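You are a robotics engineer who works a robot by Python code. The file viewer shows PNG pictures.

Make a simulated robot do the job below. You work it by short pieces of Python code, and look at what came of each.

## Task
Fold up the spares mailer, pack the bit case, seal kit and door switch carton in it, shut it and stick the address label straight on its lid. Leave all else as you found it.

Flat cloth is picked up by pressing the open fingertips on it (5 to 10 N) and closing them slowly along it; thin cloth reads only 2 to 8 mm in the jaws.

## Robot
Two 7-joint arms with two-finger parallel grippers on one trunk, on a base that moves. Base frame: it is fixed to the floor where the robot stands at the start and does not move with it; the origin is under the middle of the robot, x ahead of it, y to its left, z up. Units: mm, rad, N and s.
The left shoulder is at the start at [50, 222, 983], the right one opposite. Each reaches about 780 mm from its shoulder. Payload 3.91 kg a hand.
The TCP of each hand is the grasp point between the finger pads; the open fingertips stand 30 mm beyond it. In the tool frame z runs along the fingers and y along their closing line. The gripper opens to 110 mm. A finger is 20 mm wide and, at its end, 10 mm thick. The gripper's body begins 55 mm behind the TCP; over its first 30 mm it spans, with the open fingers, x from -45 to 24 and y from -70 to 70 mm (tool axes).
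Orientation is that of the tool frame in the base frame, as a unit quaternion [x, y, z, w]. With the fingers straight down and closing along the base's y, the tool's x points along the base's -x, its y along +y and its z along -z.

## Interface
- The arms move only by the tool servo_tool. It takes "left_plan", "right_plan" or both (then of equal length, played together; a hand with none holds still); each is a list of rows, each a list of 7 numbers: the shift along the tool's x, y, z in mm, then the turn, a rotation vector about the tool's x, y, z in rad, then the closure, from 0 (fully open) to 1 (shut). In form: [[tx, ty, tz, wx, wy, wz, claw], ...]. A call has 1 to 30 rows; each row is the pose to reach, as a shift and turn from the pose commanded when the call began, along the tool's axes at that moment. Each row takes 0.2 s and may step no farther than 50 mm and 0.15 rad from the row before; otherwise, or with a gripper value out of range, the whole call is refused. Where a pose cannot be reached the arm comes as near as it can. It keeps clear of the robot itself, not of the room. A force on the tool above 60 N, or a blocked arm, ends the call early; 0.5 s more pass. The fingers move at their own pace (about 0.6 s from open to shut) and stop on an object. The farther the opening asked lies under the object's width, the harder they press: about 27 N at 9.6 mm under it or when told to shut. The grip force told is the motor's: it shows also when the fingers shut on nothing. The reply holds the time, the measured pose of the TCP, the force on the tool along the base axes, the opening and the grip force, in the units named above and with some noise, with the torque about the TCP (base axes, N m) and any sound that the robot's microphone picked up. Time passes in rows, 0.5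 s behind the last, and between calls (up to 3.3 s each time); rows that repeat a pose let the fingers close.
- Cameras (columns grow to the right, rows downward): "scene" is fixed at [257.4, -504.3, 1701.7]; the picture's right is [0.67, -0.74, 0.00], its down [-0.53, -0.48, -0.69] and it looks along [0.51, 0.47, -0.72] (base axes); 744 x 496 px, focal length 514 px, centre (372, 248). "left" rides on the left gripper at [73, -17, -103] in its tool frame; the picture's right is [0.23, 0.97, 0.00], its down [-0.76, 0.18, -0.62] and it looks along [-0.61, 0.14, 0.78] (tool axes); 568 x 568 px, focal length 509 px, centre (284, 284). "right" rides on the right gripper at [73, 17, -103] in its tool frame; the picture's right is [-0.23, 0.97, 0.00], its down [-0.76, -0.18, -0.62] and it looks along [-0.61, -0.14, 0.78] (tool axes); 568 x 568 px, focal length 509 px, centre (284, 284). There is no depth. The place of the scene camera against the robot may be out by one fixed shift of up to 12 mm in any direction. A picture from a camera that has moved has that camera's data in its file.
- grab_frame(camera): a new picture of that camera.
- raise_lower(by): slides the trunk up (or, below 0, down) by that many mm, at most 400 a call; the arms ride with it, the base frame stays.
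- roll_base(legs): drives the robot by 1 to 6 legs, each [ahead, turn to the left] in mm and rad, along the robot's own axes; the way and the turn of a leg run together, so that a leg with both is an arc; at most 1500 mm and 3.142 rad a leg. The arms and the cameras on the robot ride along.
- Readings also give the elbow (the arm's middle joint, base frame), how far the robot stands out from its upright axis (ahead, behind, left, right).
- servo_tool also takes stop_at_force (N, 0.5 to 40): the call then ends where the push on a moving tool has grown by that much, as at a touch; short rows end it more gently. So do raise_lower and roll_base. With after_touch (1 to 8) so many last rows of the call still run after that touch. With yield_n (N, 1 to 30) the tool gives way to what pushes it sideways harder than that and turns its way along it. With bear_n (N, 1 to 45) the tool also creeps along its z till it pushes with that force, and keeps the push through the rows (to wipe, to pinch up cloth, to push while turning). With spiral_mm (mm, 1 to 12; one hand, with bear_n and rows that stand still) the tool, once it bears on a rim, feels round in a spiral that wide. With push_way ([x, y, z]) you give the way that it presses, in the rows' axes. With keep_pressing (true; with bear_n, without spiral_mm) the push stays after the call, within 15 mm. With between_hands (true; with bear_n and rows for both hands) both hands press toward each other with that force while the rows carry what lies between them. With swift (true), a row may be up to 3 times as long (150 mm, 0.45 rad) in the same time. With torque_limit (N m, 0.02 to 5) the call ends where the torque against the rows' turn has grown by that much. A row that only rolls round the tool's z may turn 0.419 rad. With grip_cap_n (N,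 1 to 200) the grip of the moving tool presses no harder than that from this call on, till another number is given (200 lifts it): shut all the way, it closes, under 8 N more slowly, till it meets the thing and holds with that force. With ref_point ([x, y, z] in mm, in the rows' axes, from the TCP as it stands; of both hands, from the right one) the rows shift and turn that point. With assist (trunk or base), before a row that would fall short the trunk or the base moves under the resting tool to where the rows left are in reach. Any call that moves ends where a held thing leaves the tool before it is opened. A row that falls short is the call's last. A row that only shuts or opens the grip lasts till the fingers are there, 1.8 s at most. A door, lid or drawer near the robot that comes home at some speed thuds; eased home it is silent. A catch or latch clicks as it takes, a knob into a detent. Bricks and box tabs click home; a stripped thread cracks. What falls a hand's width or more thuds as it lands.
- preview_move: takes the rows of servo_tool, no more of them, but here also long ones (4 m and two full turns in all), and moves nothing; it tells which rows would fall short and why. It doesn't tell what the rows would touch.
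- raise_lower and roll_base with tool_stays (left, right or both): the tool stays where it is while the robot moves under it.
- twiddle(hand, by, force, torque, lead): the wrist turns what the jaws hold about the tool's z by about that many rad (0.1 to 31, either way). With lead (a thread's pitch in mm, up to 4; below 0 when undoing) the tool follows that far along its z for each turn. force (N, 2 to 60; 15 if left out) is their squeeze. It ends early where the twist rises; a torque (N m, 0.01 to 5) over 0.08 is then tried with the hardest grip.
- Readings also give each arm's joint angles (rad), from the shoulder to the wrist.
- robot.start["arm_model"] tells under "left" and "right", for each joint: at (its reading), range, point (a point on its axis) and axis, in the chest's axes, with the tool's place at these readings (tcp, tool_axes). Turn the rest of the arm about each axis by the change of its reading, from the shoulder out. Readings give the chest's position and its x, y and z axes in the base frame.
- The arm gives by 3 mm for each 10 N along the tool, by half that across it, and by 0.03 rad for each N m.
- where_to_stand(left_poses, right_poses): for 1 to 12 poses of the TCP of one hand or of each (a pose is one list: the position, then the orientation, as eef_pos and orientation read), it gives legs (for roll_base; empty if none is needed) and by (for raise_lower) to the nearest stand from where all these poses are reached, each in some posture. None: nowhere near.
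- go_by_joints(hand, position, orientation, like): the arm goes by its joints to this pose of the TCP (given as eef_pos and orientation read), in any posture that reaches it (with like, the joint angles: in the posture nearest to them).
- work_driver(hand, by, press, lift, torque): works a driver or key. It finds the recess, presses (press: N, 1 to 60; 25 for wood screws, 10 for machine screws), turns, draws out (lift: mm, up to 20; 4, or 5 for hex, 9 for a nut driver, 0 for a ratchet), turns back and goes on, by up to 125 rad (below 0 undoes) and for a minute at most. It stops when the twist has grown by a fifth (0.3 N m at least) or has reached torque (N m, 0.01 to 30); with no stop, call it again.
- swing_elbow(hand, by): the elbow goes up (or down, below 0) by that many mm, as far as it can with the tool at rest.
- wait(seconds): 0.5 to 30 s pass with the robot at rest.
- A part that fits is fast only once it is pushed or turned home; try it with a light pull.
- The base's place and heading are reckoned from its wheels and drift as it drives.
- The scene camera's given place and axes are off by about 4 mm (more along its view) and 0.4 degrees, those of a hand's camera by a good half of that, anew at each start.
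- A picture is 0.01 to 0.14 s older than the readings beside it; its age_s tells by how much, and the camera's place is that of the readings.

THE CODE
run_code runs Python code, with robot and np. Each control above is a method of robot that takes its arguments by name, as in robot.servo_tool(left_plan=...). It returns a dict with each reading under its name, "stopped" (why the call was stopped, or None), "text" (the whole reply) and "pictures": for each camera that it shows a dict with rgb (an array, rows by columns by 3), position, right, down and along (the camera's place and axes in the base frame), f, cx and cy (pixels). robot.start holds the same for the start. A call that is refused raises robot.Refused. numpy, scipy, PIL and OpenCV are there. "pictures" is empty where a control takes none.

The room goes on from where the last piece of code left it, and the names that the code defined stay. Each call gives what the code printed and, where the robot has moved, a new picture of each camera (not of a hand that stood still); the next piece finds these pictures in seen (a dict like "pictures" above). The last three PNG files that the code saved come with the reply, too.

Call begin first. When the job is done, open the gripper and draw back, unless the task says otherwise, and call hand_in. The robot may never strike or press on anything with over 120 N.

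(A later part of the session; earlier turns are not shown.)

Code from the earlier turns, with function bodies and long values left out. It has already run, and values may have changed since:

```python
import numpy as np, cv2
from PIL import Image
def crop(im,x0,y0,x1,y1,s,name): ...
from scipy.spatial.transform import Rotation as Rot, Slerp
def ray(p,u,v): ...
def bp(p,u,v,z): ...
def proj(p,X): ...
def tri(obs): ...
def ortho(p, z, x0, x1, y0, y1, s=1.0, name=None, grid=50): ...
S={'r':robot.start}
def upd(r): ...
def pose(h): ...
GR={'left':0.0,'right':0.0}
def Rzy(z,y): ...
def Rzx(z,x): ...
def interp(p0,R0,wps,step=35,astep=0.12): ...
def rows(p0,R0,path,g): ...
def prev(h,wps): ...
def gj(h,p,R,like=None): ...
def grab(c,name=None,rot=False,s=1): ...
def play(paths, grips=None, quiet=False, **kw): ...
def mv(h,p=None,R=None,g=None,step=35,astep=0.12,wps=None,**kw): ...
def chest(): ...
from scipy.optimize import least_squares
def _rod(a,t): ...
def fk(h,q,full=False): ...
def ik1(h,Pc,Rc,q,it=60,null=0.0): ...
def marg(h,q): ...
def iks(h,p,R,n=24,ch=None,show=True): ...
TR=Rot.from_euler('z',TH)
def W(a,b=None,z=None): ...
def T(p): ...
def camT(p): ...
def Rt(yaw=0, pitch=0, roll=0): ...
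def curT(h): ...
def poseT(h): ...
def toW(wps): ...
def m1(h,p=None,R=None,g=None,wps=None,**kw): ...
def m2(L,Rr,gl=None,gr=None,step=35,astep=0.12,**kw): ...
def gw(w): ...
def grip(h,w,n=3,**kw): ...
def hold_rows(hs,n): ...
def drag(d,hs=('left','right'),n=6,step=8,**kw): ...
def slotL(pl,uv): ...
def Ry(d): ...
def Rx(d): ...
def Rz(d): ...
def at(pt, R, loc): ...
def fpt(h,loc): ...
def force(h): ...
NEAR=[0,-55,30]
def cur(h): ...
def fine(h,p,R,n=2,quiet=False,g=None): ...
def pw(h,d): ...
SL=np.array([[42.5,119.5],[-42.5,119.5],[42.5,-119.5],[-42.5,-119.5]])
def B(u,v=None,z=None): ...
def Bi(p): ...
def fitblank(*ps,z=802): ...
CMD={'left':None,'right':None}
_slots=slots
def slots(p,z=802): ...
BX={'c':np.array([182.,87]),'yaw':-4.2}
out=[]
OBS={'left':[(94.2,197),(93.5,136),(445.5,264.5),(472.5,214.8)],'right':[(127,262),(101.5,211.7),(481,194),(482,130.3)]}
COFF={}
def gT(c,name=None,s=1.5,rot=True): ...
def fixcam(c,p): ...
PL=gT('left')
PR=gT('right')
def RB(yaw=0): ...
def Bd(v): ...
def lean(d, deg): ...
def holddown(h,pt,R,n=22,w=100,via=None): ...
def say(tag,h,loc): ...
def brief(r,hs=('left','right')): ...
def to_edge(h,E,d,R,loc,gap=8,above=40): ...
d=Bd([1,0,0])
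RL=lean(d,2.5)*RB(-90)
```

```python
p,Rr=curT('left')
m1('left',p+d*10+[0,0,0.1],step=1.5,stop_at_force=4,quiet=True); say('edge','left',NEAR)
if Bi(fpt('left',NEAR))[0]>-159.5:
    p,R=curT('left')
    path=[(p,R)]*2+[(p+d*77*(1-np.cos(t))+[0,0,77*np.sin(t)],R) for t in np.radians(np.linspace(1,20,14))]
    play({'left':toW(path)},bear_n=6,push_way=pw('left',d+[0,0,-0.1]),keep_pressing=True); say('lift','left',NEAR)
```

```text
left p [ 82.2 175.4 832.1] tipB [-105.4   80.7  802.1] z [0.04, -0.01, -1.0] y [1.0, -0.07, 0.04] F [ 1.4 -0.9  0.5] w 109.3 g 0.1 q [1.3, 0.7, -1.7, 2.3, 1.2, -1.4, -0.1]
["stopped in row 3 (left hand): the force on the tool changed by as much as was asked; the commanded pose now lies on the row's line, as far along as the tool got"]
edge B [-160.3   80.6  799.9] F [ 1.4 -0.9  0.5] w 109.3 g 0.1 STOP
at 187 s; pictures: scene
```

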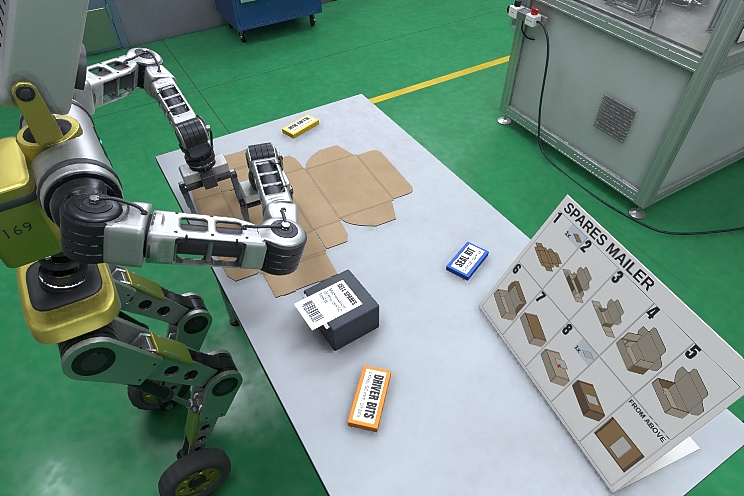

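```python
play(hold_rows(('left',),5),bear_n=6,push_way=pw('left',d),keep_pressing=True,quiet=True); say('edge','left',NEAR)
if -159<Bi(fpt('left',NEAR))[0]<-154:
    p,R=curT('left')
    path=[(p+d*77*(1-np.cos(t))+[0,0,77*np.sin(t)],R) for t in np.radians(np.linspace(1,20,14))]
    play({'left':toW(path)},bear_n=6,push_way=pw('left',d+[0,0,-0.1]),keep_pressing=True); say('lift','left',NEAR)
```

```text
edge B [-155.4   79.8  799.9] F [-4.4  1.4  1.1] w 109.9 g 1.0 
left p [ 93.7 173.6 858.8] tipB [-93.8  79.8 828.8] z [0.04, -0.01, -1.0] y [1.0, -0.07, 0.04] F [ 0.1 -0.5  0.5] w 109.7 g 0.0 q [1.4, 0.7, -1.7, 2.3, 1.3, -1.5, -0.1]
lift B [-148.8   79.6  826.7] F [ 0.1 -0.5  0.5] w 109.7 g 0.0
at 191 s; pictures: scene, left
```

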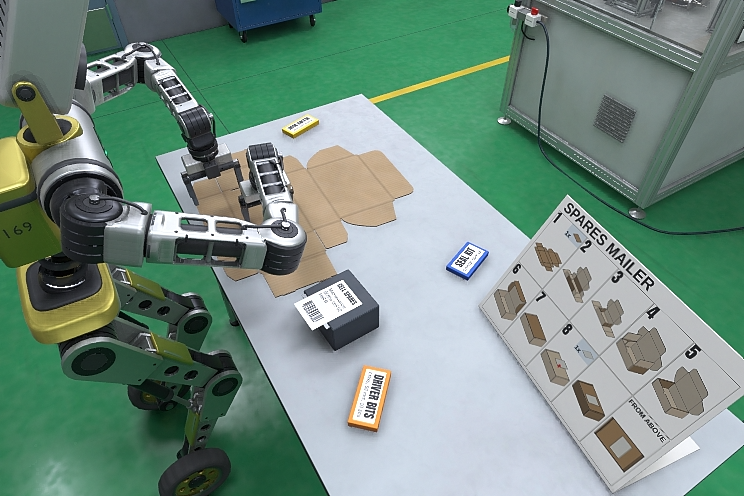

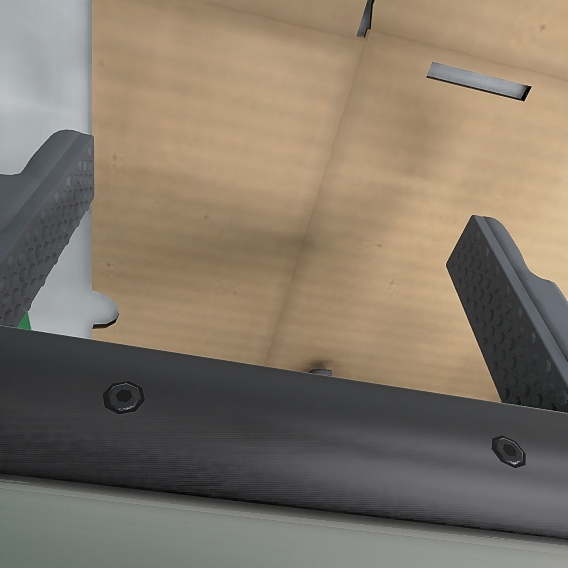

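```python
pl=gT('left','a.png',2,False); fitblank(pl)
for z in (802,806,810,815,820,827): print(z,Bi(bp(pl,93,60,z)),Bi(bp(pl,92,289,z)),Bi(bp(pl,118,313,z)),Bi(bp(pl,92,326,z)))
```

```text
blank [184.2  88.3  -4.3] slots [1] res [0. 0. 0.]
802 [-155.1  100.2  802. ] [-155.2   12.8  802. ] [-144.9    1.9  802. ] [-155.1   -7.6  802. ]
806 [-154.1  101.6  806. ] [-154.2   16.4  806. ] [-144.2    5.8  806. ] [-154.2   -3.5  806. ]
810 [-153.1  102.9  810. ] [-153.2   20.   810. ] [-143.5    9.7  810. ] [-153.2    0.6  810. ]
815 [-151.9  104.6  815. ] [-152.    24.5  815. ] [-142.6   14.5  815. ] [-152.     5.8  815. ]
820 [-150.7  106.3  820. ] [-150.8   29.   820. ] [-141.7   19.4  820. ] [-150.8   10.9  820. ]
827 [-149.   108.7  827. ] [-149.1   35.3  827. ] [-140.5   26.2  827. ] [-149.1   18.2  827. ]
at 191 s; pictures: a.png
```

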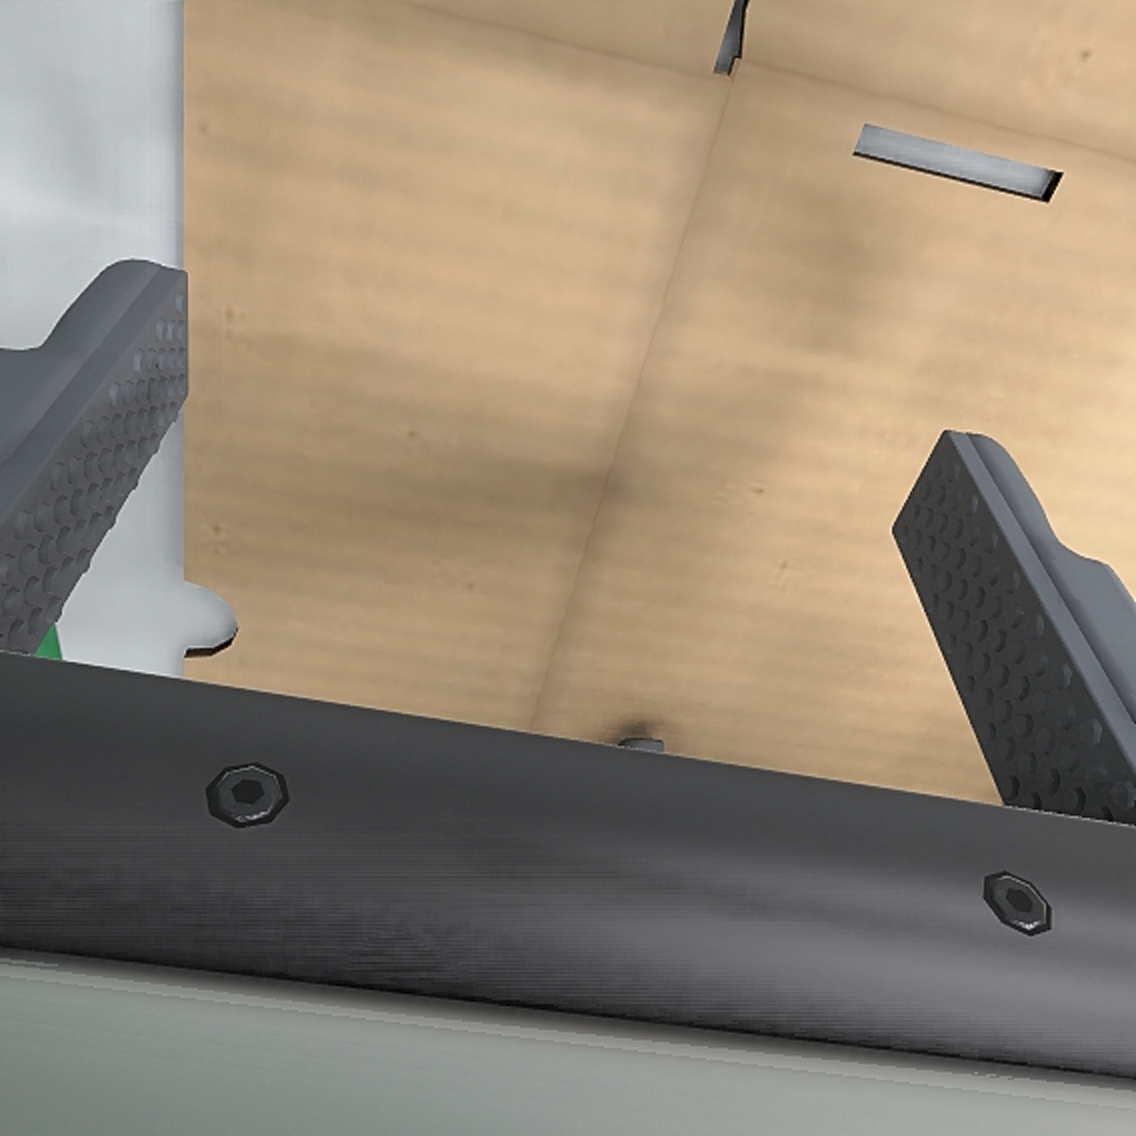

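```python
def to_edge(h,E,d,R,loc,gap=5,above=25,n=6):
    d=np.array(d,float); P=np.r_[(E-d*gap)[:2],0]
    m1(h,wps=[at(P+[0,0,800+above],R,loc),at(P+[0,0,811],R,loc)],step=25,quiet=True)
    fine(h,*at(P+[0,0,805],R,loc),quiet=True)
    p0,R0=curT(h); path=interp(*cur(h),toW([at(P+[0,0,795],R,loc)]),1.5)
    a={h+'_plan':rows(*cur(h),path,GR[h])}; upd(robot.servo_tool(**a,stop_at_force=2.5)); CMD[h]=None; say('table',h,loc)
    play(hold_rows((h,),8),bear_n=n,push_way=pw(h,d),keep_pressing=True,quiet=True); say('edge',h,loc)
def tiles(ims,name,nc=3,s=0.7):
    ims=[cv2.resize(i,None,fx=s,fy=s,interpolation=cv2.INTER_AREA) for i in ims]
    while len(ims)%nc: ims.append(np.zeros_like(ims[0]))
    Image.fromarray(np.vstack([np.hstack(ims[i:i+nc]) for i in range(0,len(ims),nc)])).save(name)
to_edge('left',B(-156,80,0),d,RL,NEAR)
ims=[gT('left')['rgb']];t0=0
for t1 in (4,8,12,16,20):
    p,R=curT('left'); arc=lambda t: d*75*(1-np.cos(np.radians(t)))+[0,0,75*np.sin(np.radians(t))]
    path=[(p+arc(t)-arc(t0),R) for t in np.linspace(t0,t1,4)[1:]]
    play({'left':toW(path)},bear_n=6,push_way=pw('left',d),keep_pressing=True,quiet=True); say(t1,'left',NEAR); t0=t1
    ims.append(gT('left')['rgb'])
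    if force('left')@d>-2: break
tiles(ims,'a.png',3,0.8)
```

```text
table B [-160.1   80.8  800.2] F [ 0.7 -0.6  0. ] w 109.7 g 0.1 STOP
edge B [-156.    80.   800.7] F [-4.9  3.4  1. ] w 109.9 g 0.7 
4 B [-155.4   80.1  804.7] F [-6.2  1.9 -1.2] w 109.9 g 1.1 
8 B [-150.9   79.9  811. ] F [ 0.   0.3 -0.4] w 110.0 g 0.1
at 199 s; pictures: scene, left, a.png
```

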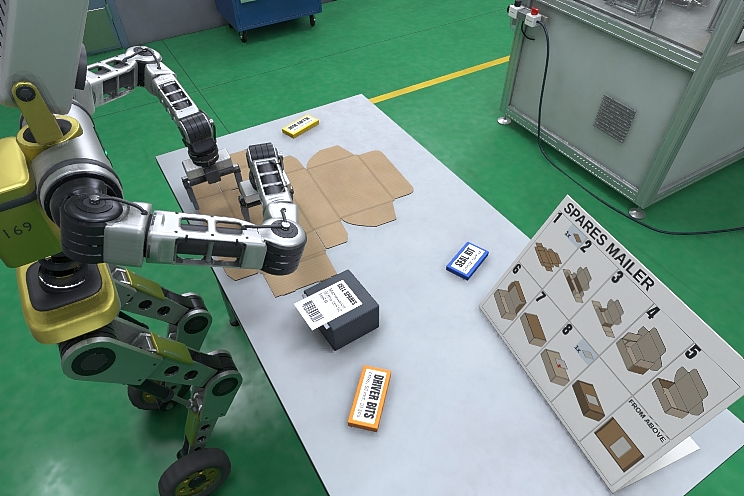

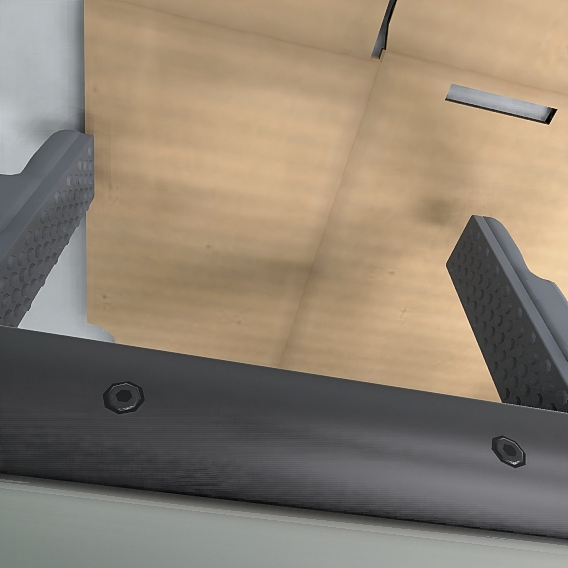

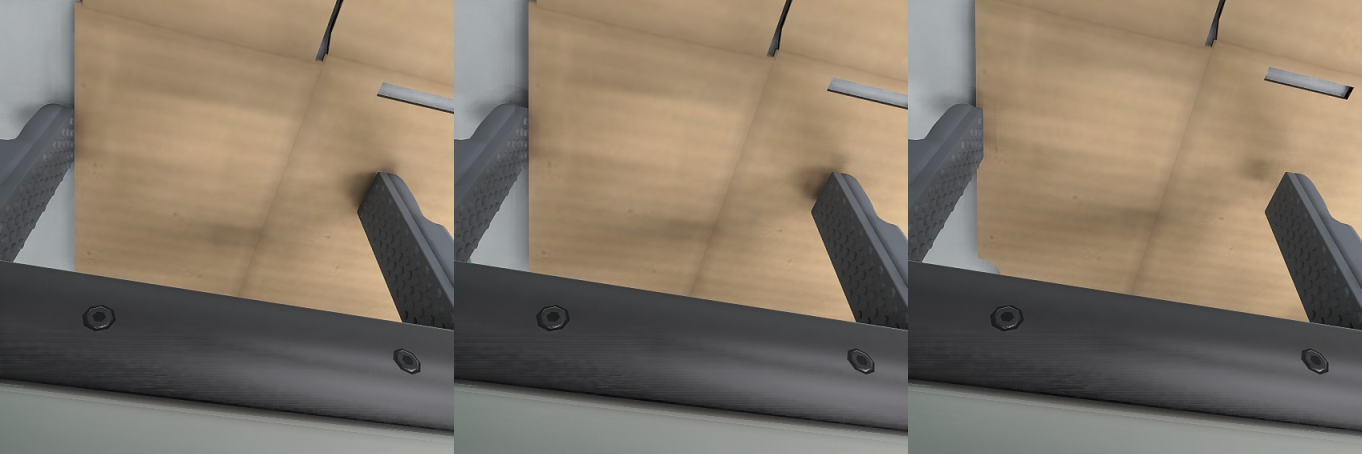

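```python
m1('left',[150,260,960],RB(-90),quiet=True)
def drag(d,hs=('left','right'),n=6,step=8,**kw):
    paths={}
    for h in hs:
        p,R=curT(h); paths[h]=interp(*cur(h),toW([(p+np.array([d[0],d[1],0]),R)]),step)
    return play(paths,bear_n=n,**kw)
drag([-85,0],('right',),n=16,step=4,push_way=pw('right',[0,0,-1]))
BX['c'][0]-=45
PL=gT('left');fitblank(PL)
```

```text
right p [100.7  58.2 834.7] tipB [-80.9 -28.3 805.8] z [0.02, 0.27, -0.96] y [-1.0, 0.08, -0.0] F [ 8.  -1.3 19.2] w 99.5 g 0.1 q [1.1, 0.4, -1.5, 2.1, 1.1, -1.3, 0.1]
blank [131.9  94.7  -5.4] slots [0, 1] res [ 0.3 -0.1  0.1 -0.3  0.1 -0.1]
at 206 s; pictures: scene, right, left
```

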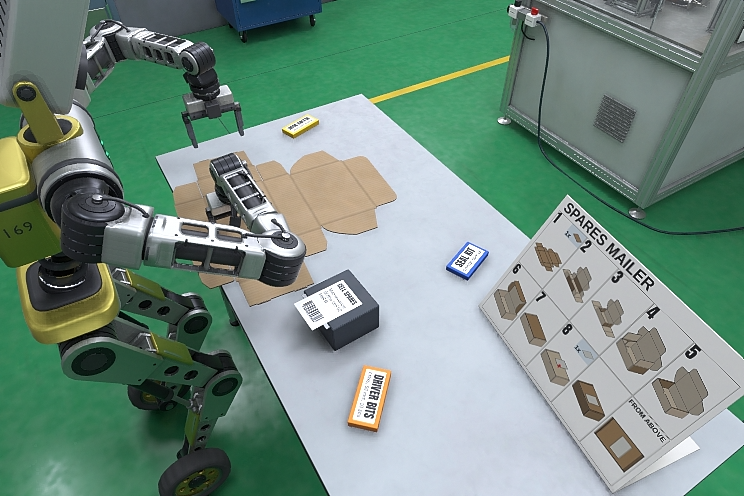

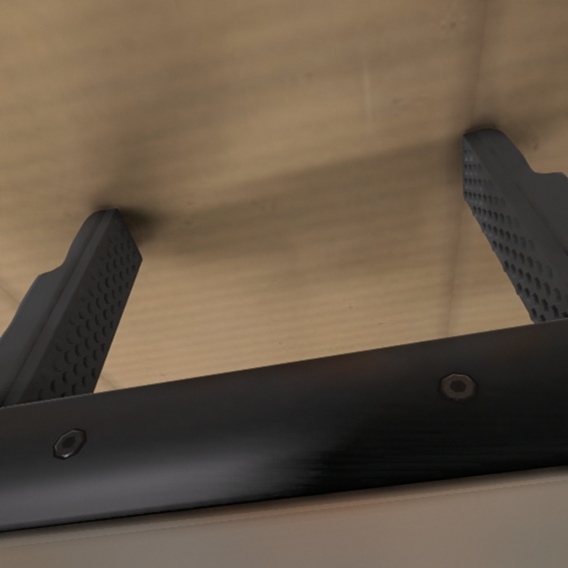

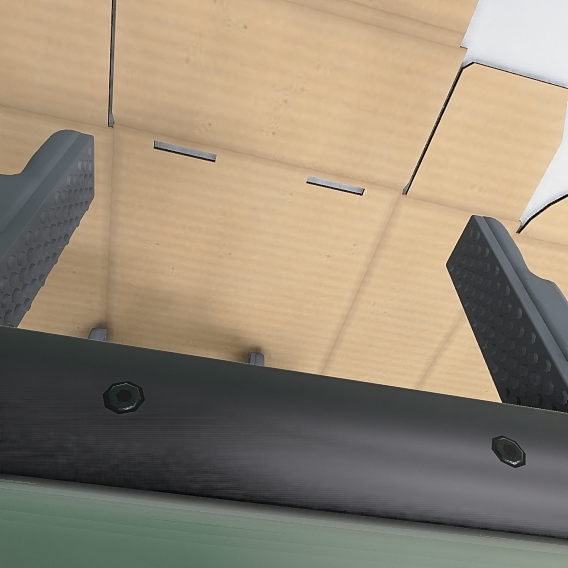

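```python
p,R=curT('right'); m1('right',wps=[(p+[0,0,40],R),([110,-40,960],RB(90))],quiet=True)
r=upd(robot.roll_base(legs=[[-50,0]])); CMD={'left':None,'right':None}; brief(r); print(T(r['chest position']),r['robot x, y, heading'])
m2([([140,240,960],RB(-90))],[([110,-50,960],RB(90))],gl=0,gr=0,quiet=True); upd(robot.wait(seconds=1));CMD={'left':None,'right':None}
PL=gT('left');PR=gT('right');fitblank(PL);fitblank(PR);fitblank(PL,PR)
ortho(PR,802,-60,260,-100,260,3,'b.png',grid=20);
```

```text
left p [ 98.9 262.1 961.5] tipB [-48.6 163.7 931.5] z [0.0, 0.0, -1.0] y [1.0, -0.08, 0.0] F [-0.3 -0.6 -0.6] w 110.0 g 0.1 q [1.6, 1.0, -1.5, 2.1, 1.6, -1.6, -0.5]
right p [ 54.6 -40.2 954.2] tipB [ -64.3 -141.6  924.2] z [0.0, -0.0, -1.0] y [-1.0, 0.09, -0.0] F [-0.7 -0.6  0.7] w 99.9 g 0.1 q [1.4, 0.6, -1.4, 2.2, 1.6, -1.8, 0.1]
[-271.8   48.6 1124.2] [375.5, 471.3, -0.292]
blank [131.8  91.7  -5.4] slots [0, 1] res [ 0.1 -0.   0.2 -0.1  0.  -0.2]
blank [128.7  88.9  -5.7] slots [2, 3] res [ 0.6  0.  -0.4 -0.6 -0.   0.3]
blank [130.   90.3  -5.9] slots [0, 1, 2, 3] res [-0.6 -1.9 -0.6 -0.7 -1.1 -0.9  1.2  1.3 -0.8  0.1  1.7 -0.1]
at 211 s; pictures: scene, right, left, b.png
```

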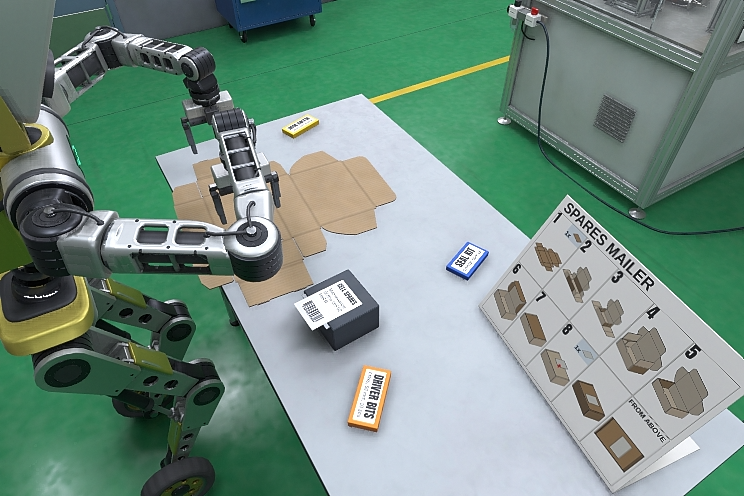

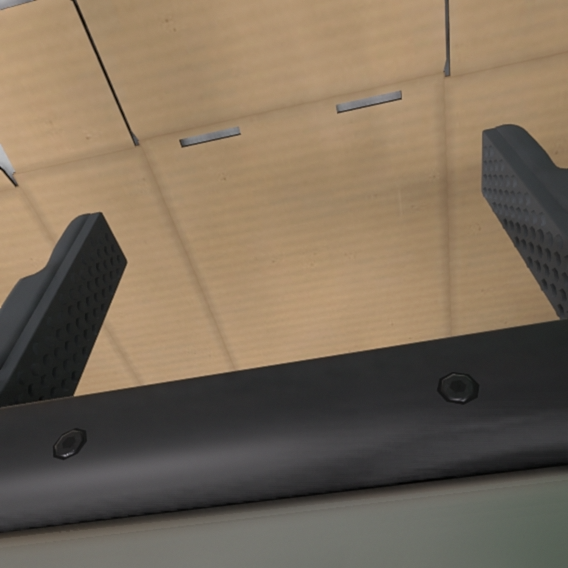

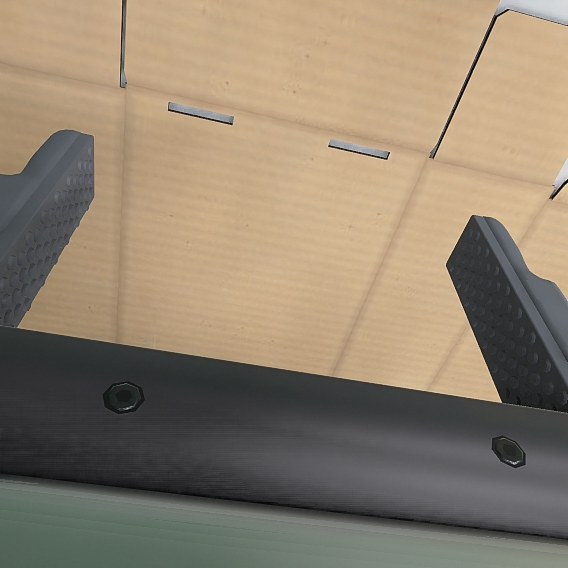

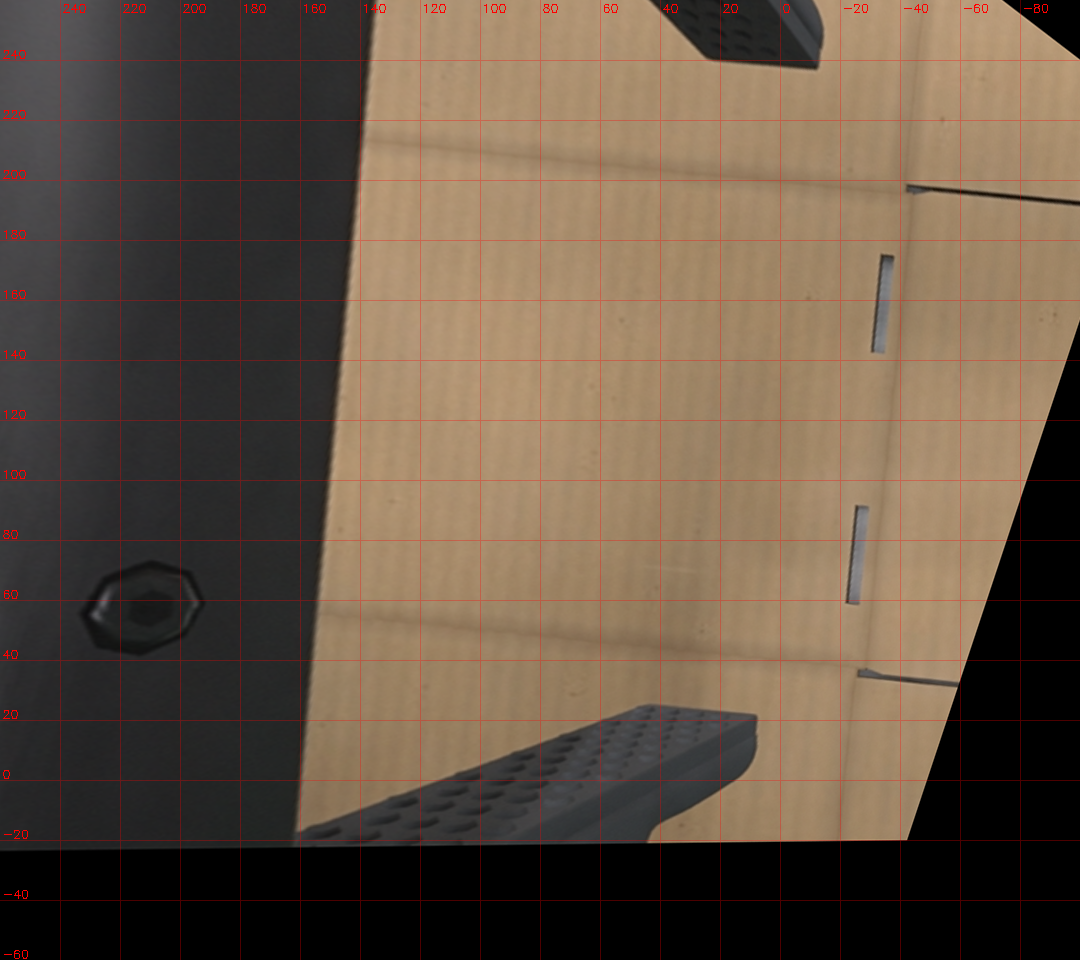

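```python
holddown('left',B(0,50,802),lean(Bd([0,-1,0]),15)*RB(-90))
d=Bd([1,0,0]); LOC=[0,55,13]
def fw(th,phi,v=-65,back=0):
    t=np.radians(th); return at(B(-80-75*np.cos(t)-back,v,800.5+75*np.sin(t)),lean(d,phi)*RB(90),LOC)
p,R=fw(0,25,back=12)
m1('right',wps=[(p+[0,0,70],R),(p+[0,0,30],R)],step=25)
fine('right',p+[0,0,30],R,n=1,quiet=True)
m1('right',wps=[(p,R),fw(0,25,back=3)],step=8); fine('right',*fw(0,25,back=3))
```

```text
left p [136.  148.9 834.9] tipB [ -0.1  50.9 806. ] z [-0.03, -0.26, -0.96] y [0.99, -0.11, 0.0] F [-3.9  2.8 21. ] w 99.6 g 0.0 q [1.3, 0.7, -1.5, 1.8, 1.4, -1.2, -0.6]
right p [  3.   38.5 864.4] tipB [-108.3  -64.6  837.2] z [0.42, -0.04, -0.91] y [-0.9, 0.09, -0.42] F [-0.2 -0.2  0.7] w 110.0 g 0.1 q [1.5, 0.1, -1.9, 2.3, 1.0, -1.7, 0.8]
right p [  8.2  37.2 837.7] tipB [-103.   -65.3  810.5] z [0.42, -0.04, -0.91] y [-0.9, 0.1, -0.42] F [ 0.6 -0.3  0.7] w 110.0 g 0.1 q [1.5, 0.1, -2.0, 2.3, 0.9, -1.6, 0.8]
right p [  9.8  36.7 834.8] tipB [-101.3  -65.8  807.6] z [0.42, -0.05, -0.91] y [-0.9, 0.09, -0.42] F [-0.5 -0.6 -0.8] w 110.0 g 0.1 q [1.5, 0.1, -2.0, 2.2, 0.9, -1.6, 0.8]
at 223 s; pictures: scene, right, left
```

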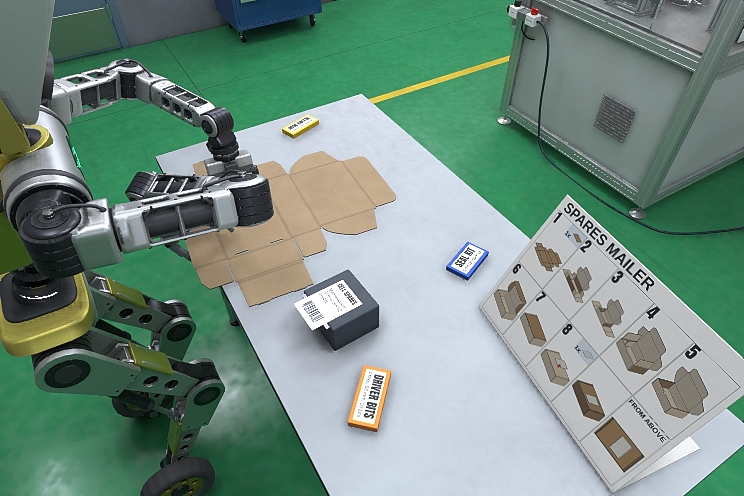

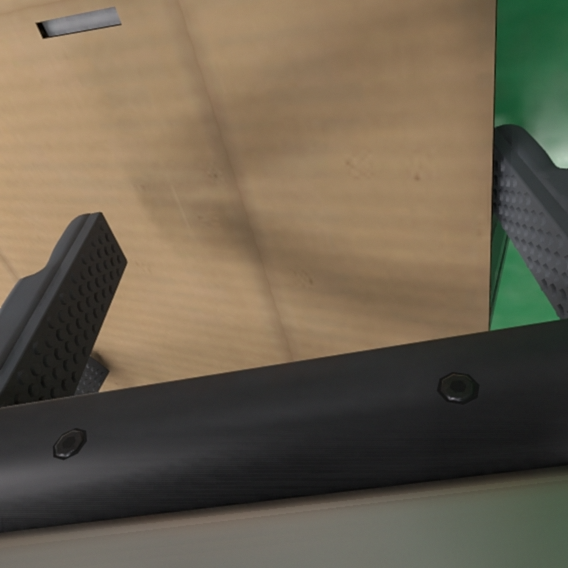

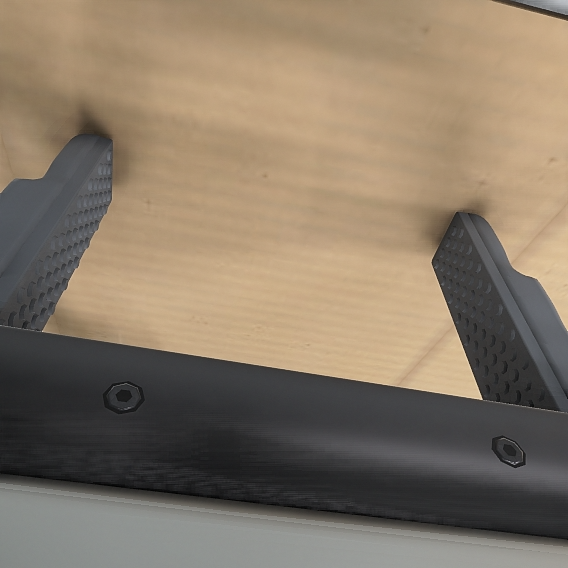

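```python
ims=[];t0=0
for th in (5,10,15,22,30,45):
    wps=[fw(t,25) for t in np.linspace(t0,th,4)[1:]]; m1('right',wps=wps+[wps[-1]]*5,step=6,quiet=True); t0=th
    F=Rz(-BX['yaw']).apply(force('right')); t=np.radians(th)
    print(th,'F',F,'M',round(-(F[0]*np.sin(t)+F[2]*np.cos(t))*0.075,3),Bi(fpt('right',LOC)))
    ims.append(gT('right')['rgb'])
tiles(ims,'a.png',3,0.7)
```

```text
5 F [-3.9 -2.2 -0.4] M 0.056 [-156.8  -65.2  808.1]
10 F [-4.1 -2.5 -1.9] M 0.194 [-155.4  -65.1  812.7]
15 F [-4.5 -1.1 -3.5] M 0.342 [-155.2  -65.9  820.5]
22 F [-3.7 -0.7 -2.7] M 0.292 [-151.5  -64.5  828.2]
30 F [-4.4 -1.9 -1.9] M 0.289 [-147.8  -64.4  838.1]
45 F [-4.5 -1.2 -0.9] M 0.285 [-136.   -63.7  853.7]
at 234 s; pictures: scene, right, a.png
```

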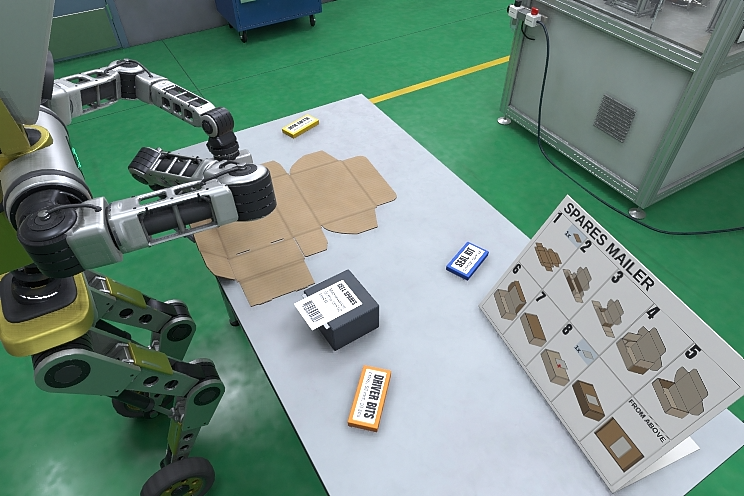

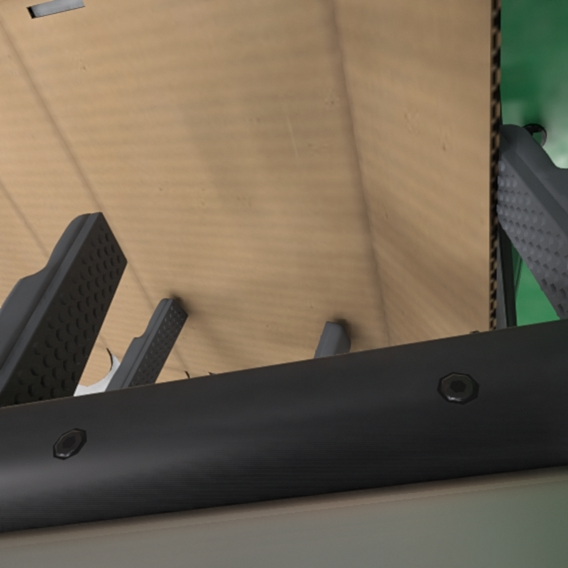

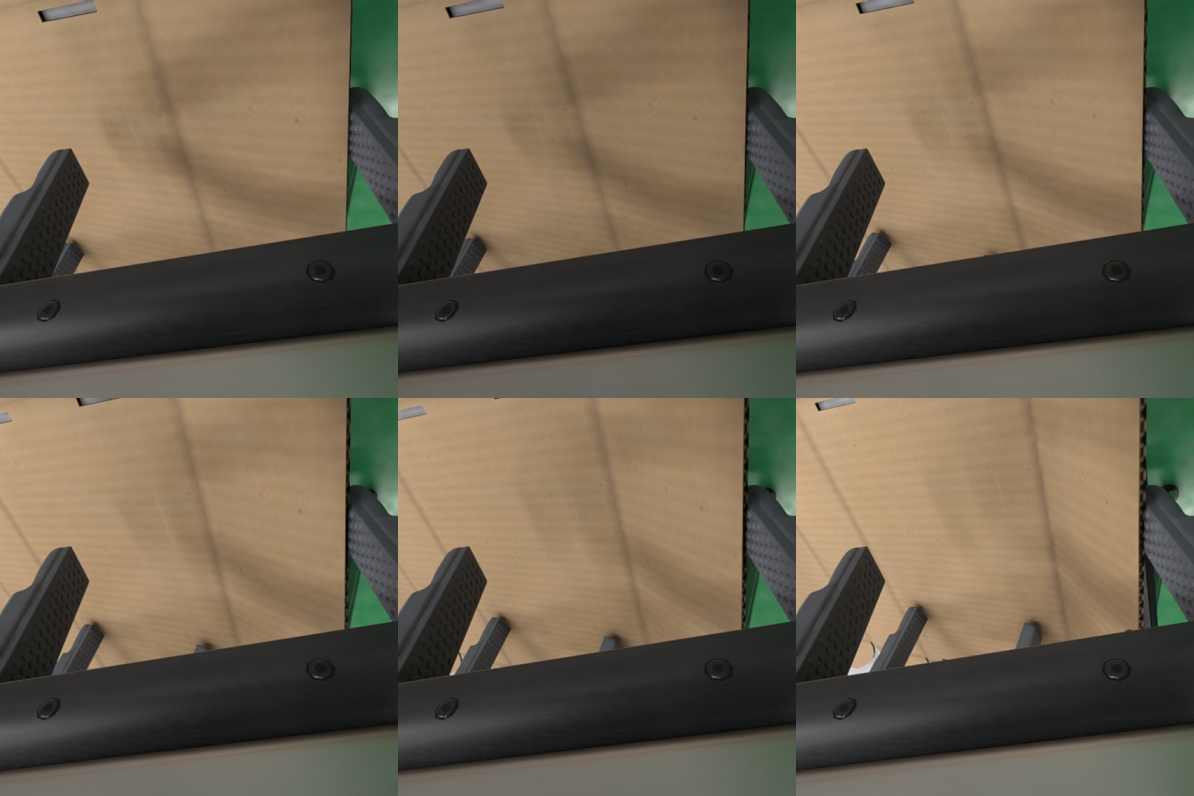

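```python
def hinge_angle(p,uv,P0,axis,r0,L):
    # angle (deg) about axis through P0, from direction r0 towards axis x r0, at which the ray meets radius L
    o,dd=ray(p,*uv); axis=np.array(axis,float); r0=np.array(r0,float); r1=np.cross(axis,r0)
    o2=np.array([(o-P0)@r0,(o-P0)@r1]); d2=np.array([dd@r0,dd@r1])
    ts=np.roots([d2@d2,2*o2@d2,o2@o2-L*L])
    return [(round(float(np.degrees(np.arctan2(*(o2+t.real*d2)[::-1]))),1),round(float((o+t.real*dd-P0)@axis),1)) for t in sorted(ts,key=lambda t:t.real)]
m1('right',wps=[fw(t,25,back=5) for t in (40,30,20)],step=6,quiet=True); upd(robot.wait(seconds=2))
pr=gT('right','a.png',1.5,False);fitblank(pr)
```

```text
no slots
at 238 s; pictures: scene, right, a.png
```

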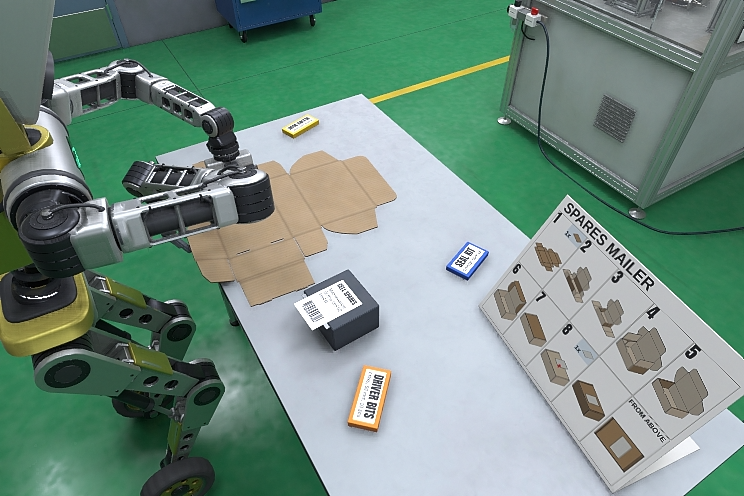

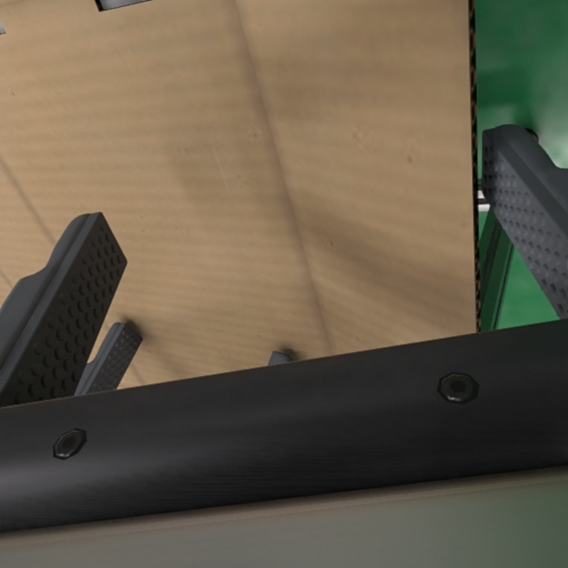

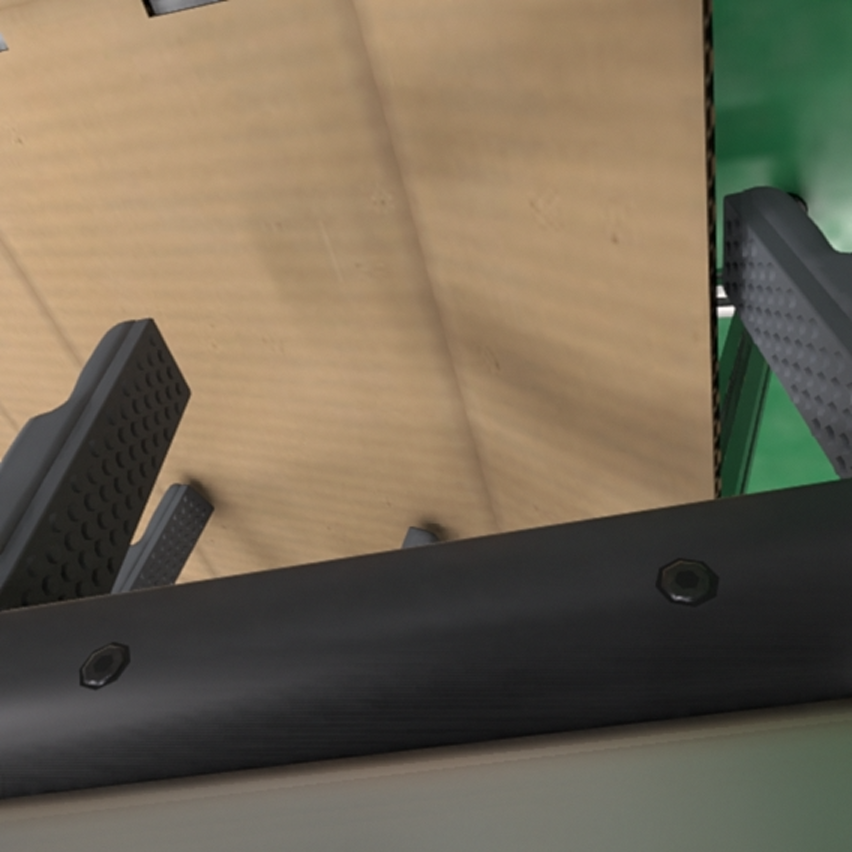

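```python
print(Bi(bp(pr,236,2,802)),Bi(bp(pr,330,345,802)),Bi(bp(pr,97,5,802)))
for uv in [(468,5),(475,325)]: print(hinge_angle(pr,uv,B(-80,0,802),Bd([0,1,0]),Bd([-1,0,0]),76))
ps=gT('scene'); crop(ps['rgb'],140,130,420,330,4,'b.png')
```

```text
[ -78.9 -114.4  802. ] [-80.5  33.1 802. ] [ -25.  -121.2  802. ]
[(23.4, -111.7), (-43.7, -91.8)]
[(22.3, -22.1), (-41.9, 58.3)]
at 238 s; pictures: b.png
```

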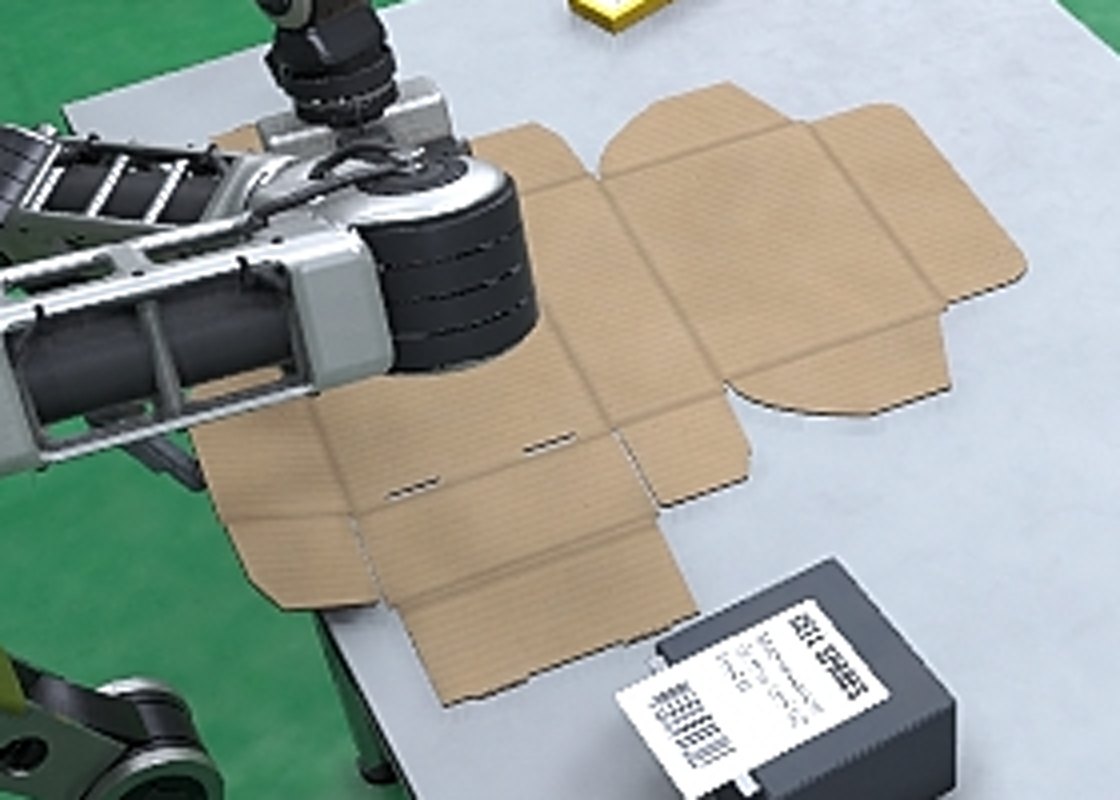

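```python
p,R=curT('left'); m1('left',p+[0,0,35],quiet=True)
holddown('left',B(122,55,802),lean(Bd([0,-1,0]),10)*RB(-70),n=20,w=30)
LOC=[0,55,8]
def tl(tau,th=27,phi=None,v=-65,back=0):
    t=np.radians(tau);t2=np.radians(tau+th)
    if phi is None: phi=min(25,80-tau-th)
    return at(B(80.5-161*np.cos(t)-76*np.cos(t2)-back,v,800.5+161*np.sin(t)+76*np.sin(t2)),lean(d,phi)*RB(90),LOC)
m1('right',wps=[tl(0,22,back=3)],step=6,quiet=True); fine('right',*tl(0,22,back=2),n=1,quiet=True)
m1('right',wps=[tl(0,26)]+[tl(t) for t in range(2,21,2)]+[tl(20)]*3,step=8)
```

```text
left p [258.3 137.6 834. ] tipB [123.2  55.3 804.4] z [-0.0, -0.17, -0.99] y [0.97, 0.24, -0.05] F [-5.7  2.2 19.4] w 29.3 g 0.1 q [1.3, 0.4, -1.5, 1.2, 1.5, -1.3, -0.5]
right p [ 46.8  34.7 941.5] tipB [-64.5 -63.9 914.2] z [0.41, -0.04, -0.91] y [-0.9, 0.09, -0.42] F [-2.2  0.9 -0.6] w 110.0 g 0.1 q [1.7, 0.3, -1.7, 2.3, 1.2, -1.7, 0.5]
at 249 s; pictures: scene, right, left
```

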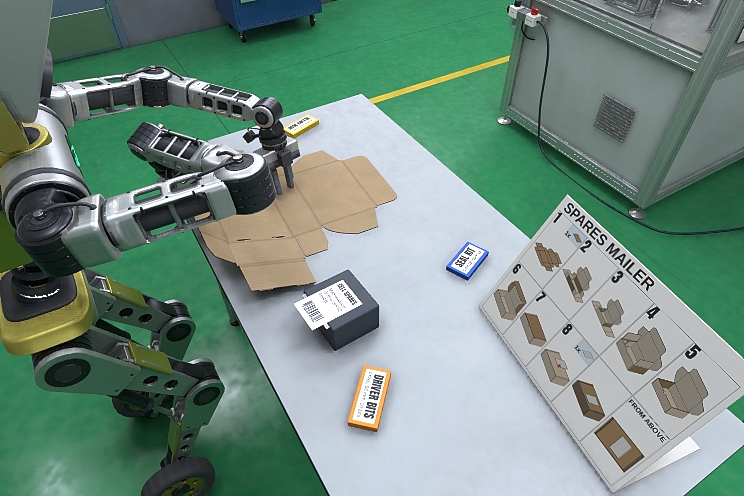

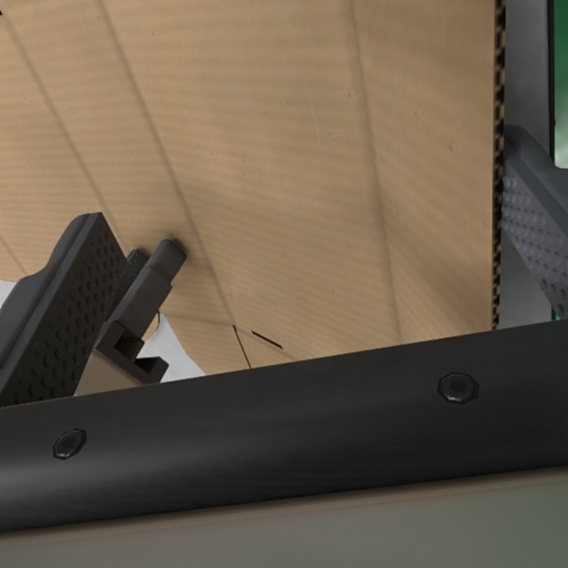

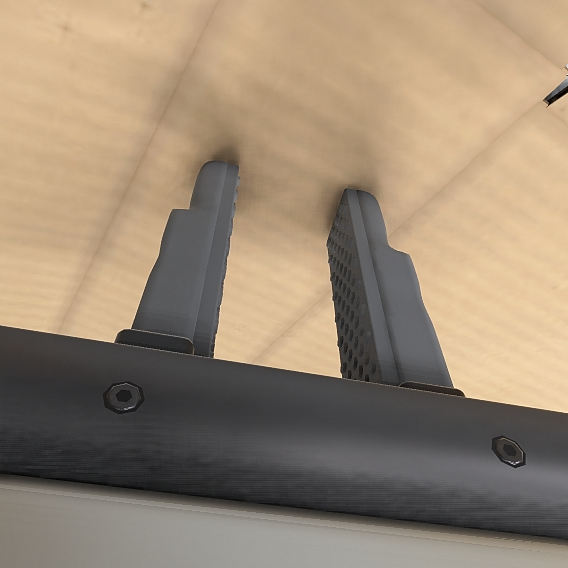

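```python
def links(h):
    c,A=chest(); P,R,pts,axs=fk(h,S['r'][h+'_joint angles'],True)
    return [Bi(T(A@x+c)) for x in (pts[1],pts[3],pts[5],P)]
def segd(X,a,b):
    t=np.clip((X-a)@(b-a)/((b-a)@(b-a)),0,1); return np.linalg.norm(X-a-t[:,None]*(b-a),axis=1).min()
L=links('left');print(L,links('right'))
for tau in (30,40,50,60):
    t=np.radians(tau);t2=np.radians(tau+27)
    X=np.array([[80.5-161*np.cos(t),v,801+161*np.sin(t)] for v in range(-285,286,15)]+[[80.5-161*np.cos(t)-76*np.cos(t2),v,801+161*np.sin(t)+76*np.sin(t2)] for v in range(-200,201,15)])
    print(tau,[round(segd(X,L[i],L[i+1])) for i in range(3)])
```

```text
[array([-371.6,  143.6, 1124.8]), array([-107.6,  265.1, 1057.4]), array([ 120.4,   91.9, 1021. ]), array([123.9,  59.5, 833.8])] [array([-321.5, -298. , 1124.8]), array([ -25. , -320. , 1148.7]), array([-155.2,  -64.9, 1112.5]), array([-75.6, -64.8, 940. ])]
30 [135, 119, 182]
40 [117, 83, 165]
50 [117, 50, 145]
60 [134, 25, 122]
at 249 s; pictures: none, as the robot has not moved
```

```python
r=upd(robot.swing_elbow(hand='left',by=140)); CMD['left']=None; brief(r,('left',))
play(hold_rows(('left',),4),bear_n=20,keep_pressing=True,push_way=pw('left',[0,0,-1]))
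L=links('left');print(L)
cl={}
for tau in (40,45,50,54,58,62):
    t=np.radians(tau);t2=np.radians(tau+27)
    X=np.array([[80.5-161*np.cos(t),v,801+161*np.sin(t)] for v in range(-285,286,15)]+[[80.5-161*np.cos(t)-76*np.cos(t2),v,801+161*np.sin(t)+76*np.sin(t2)] for v in range(-200,201,15)])
    cl[tau]=min(segd(X,L[i],L[i+1]) for i in range(3))
print(cl); TM=max(t for t in cl if cl[t]>62)
m1('right',wps=[tl(t) for t in np.arange(22,TM+1,2)]+[tl(TM)]*3,step=8)
```

```text
left p [259.7 137.6 835.2] tipB [124.7  55.3 805.6] z [0.0, -0.17, -0.99] y [0.97, 0.24, -0.04] F [-3.6  2.1 20.6] w 29.8 g 0.0 q [1.6, 0.3, -2.0, 1.2, 1.9, -1.1, -0.6]
left p [259.7 137.6 835.2] tipB [124.8  55.3 805.7] z [0.0, -0.17, -0.98] y [0.97, 0.24, -0.04] F [-2.7  3.1 20.9] w 29.8 g 0.0 q [1.6, 0.3, -2.0, 1.2, 1.9, -1.1, -0.6]
[array([-371.6,  143.9, 1126.6]), array([ -94.2,  253.8, 1128.1]), array([ 120.3,   92.6, 1021.7]), array([124.3,  60.5, 834.5])]
{40: np.float64(128.0890744263846), 45: np.float64(109.69751838602713), 50: np.float64(92.36405143545507), 54: np.float64(78.81543358617274), 58: np.float64(66.27667167984153), 62: np.float64(54.18681801540303)}
right p [ 166.5   20.1 1016.3] tipB [ 40.9 -66.  986.4] z [-0.09, 0.01, -1.0] y [-0.99, 0.1, 0.09] F [-1.6 -0.7  1.4] w 110.0 g 0.0 q [1.7, 0.3, -1.4, 1.5, 1.7, -1.7, -0.2]
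at 257 s; pictures: scene, right
```

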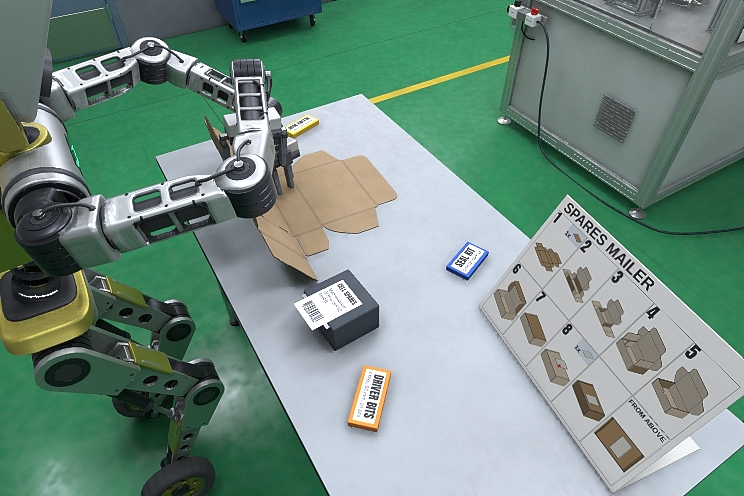

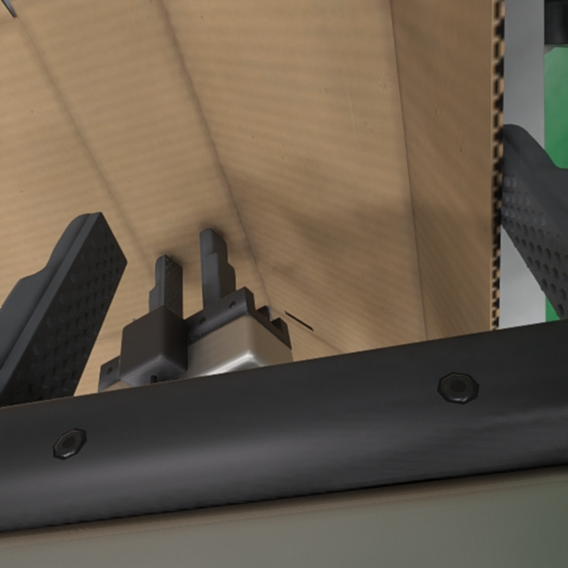

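```python
m1('right',wps=[tl(t) for t in np.arange(56,33,-2)]+[tl(34,back=8)]*2,step=8)
p,R=curT('left'); m1('left',wps=[(p+[0,0,60],R),(B(110,130,1060),RB(-70))],step=20)
pr=gT('right');pl=gT('left')
```

```text
right p [ 74.2  32.  979.7] tipB [-39.5 -63.7 951.4] z [0.33, -0.03, -0.94] y [-0.94, 0.1, -0.33] F [-0.3  0.2 -0.2] w 110.0 g 0.1 q [1.7, 0.3, -1.6, 2.1, 1.4, -1.7, 0.4]
left p [ 256.1  209.1 1055. ] tipB [ 112.6  131.1 1025. ] z [-0.02, 0.0, -1.0] y [0.97, 0.24, -0.02] F [-0.2 -0.7 -0.1] w 30.2 g 0.0 q [2.0, 0.4, -2.0, 1.2, 2.0, -1.6, -0.6]
at 263 s; pictures: scene, right, left
```

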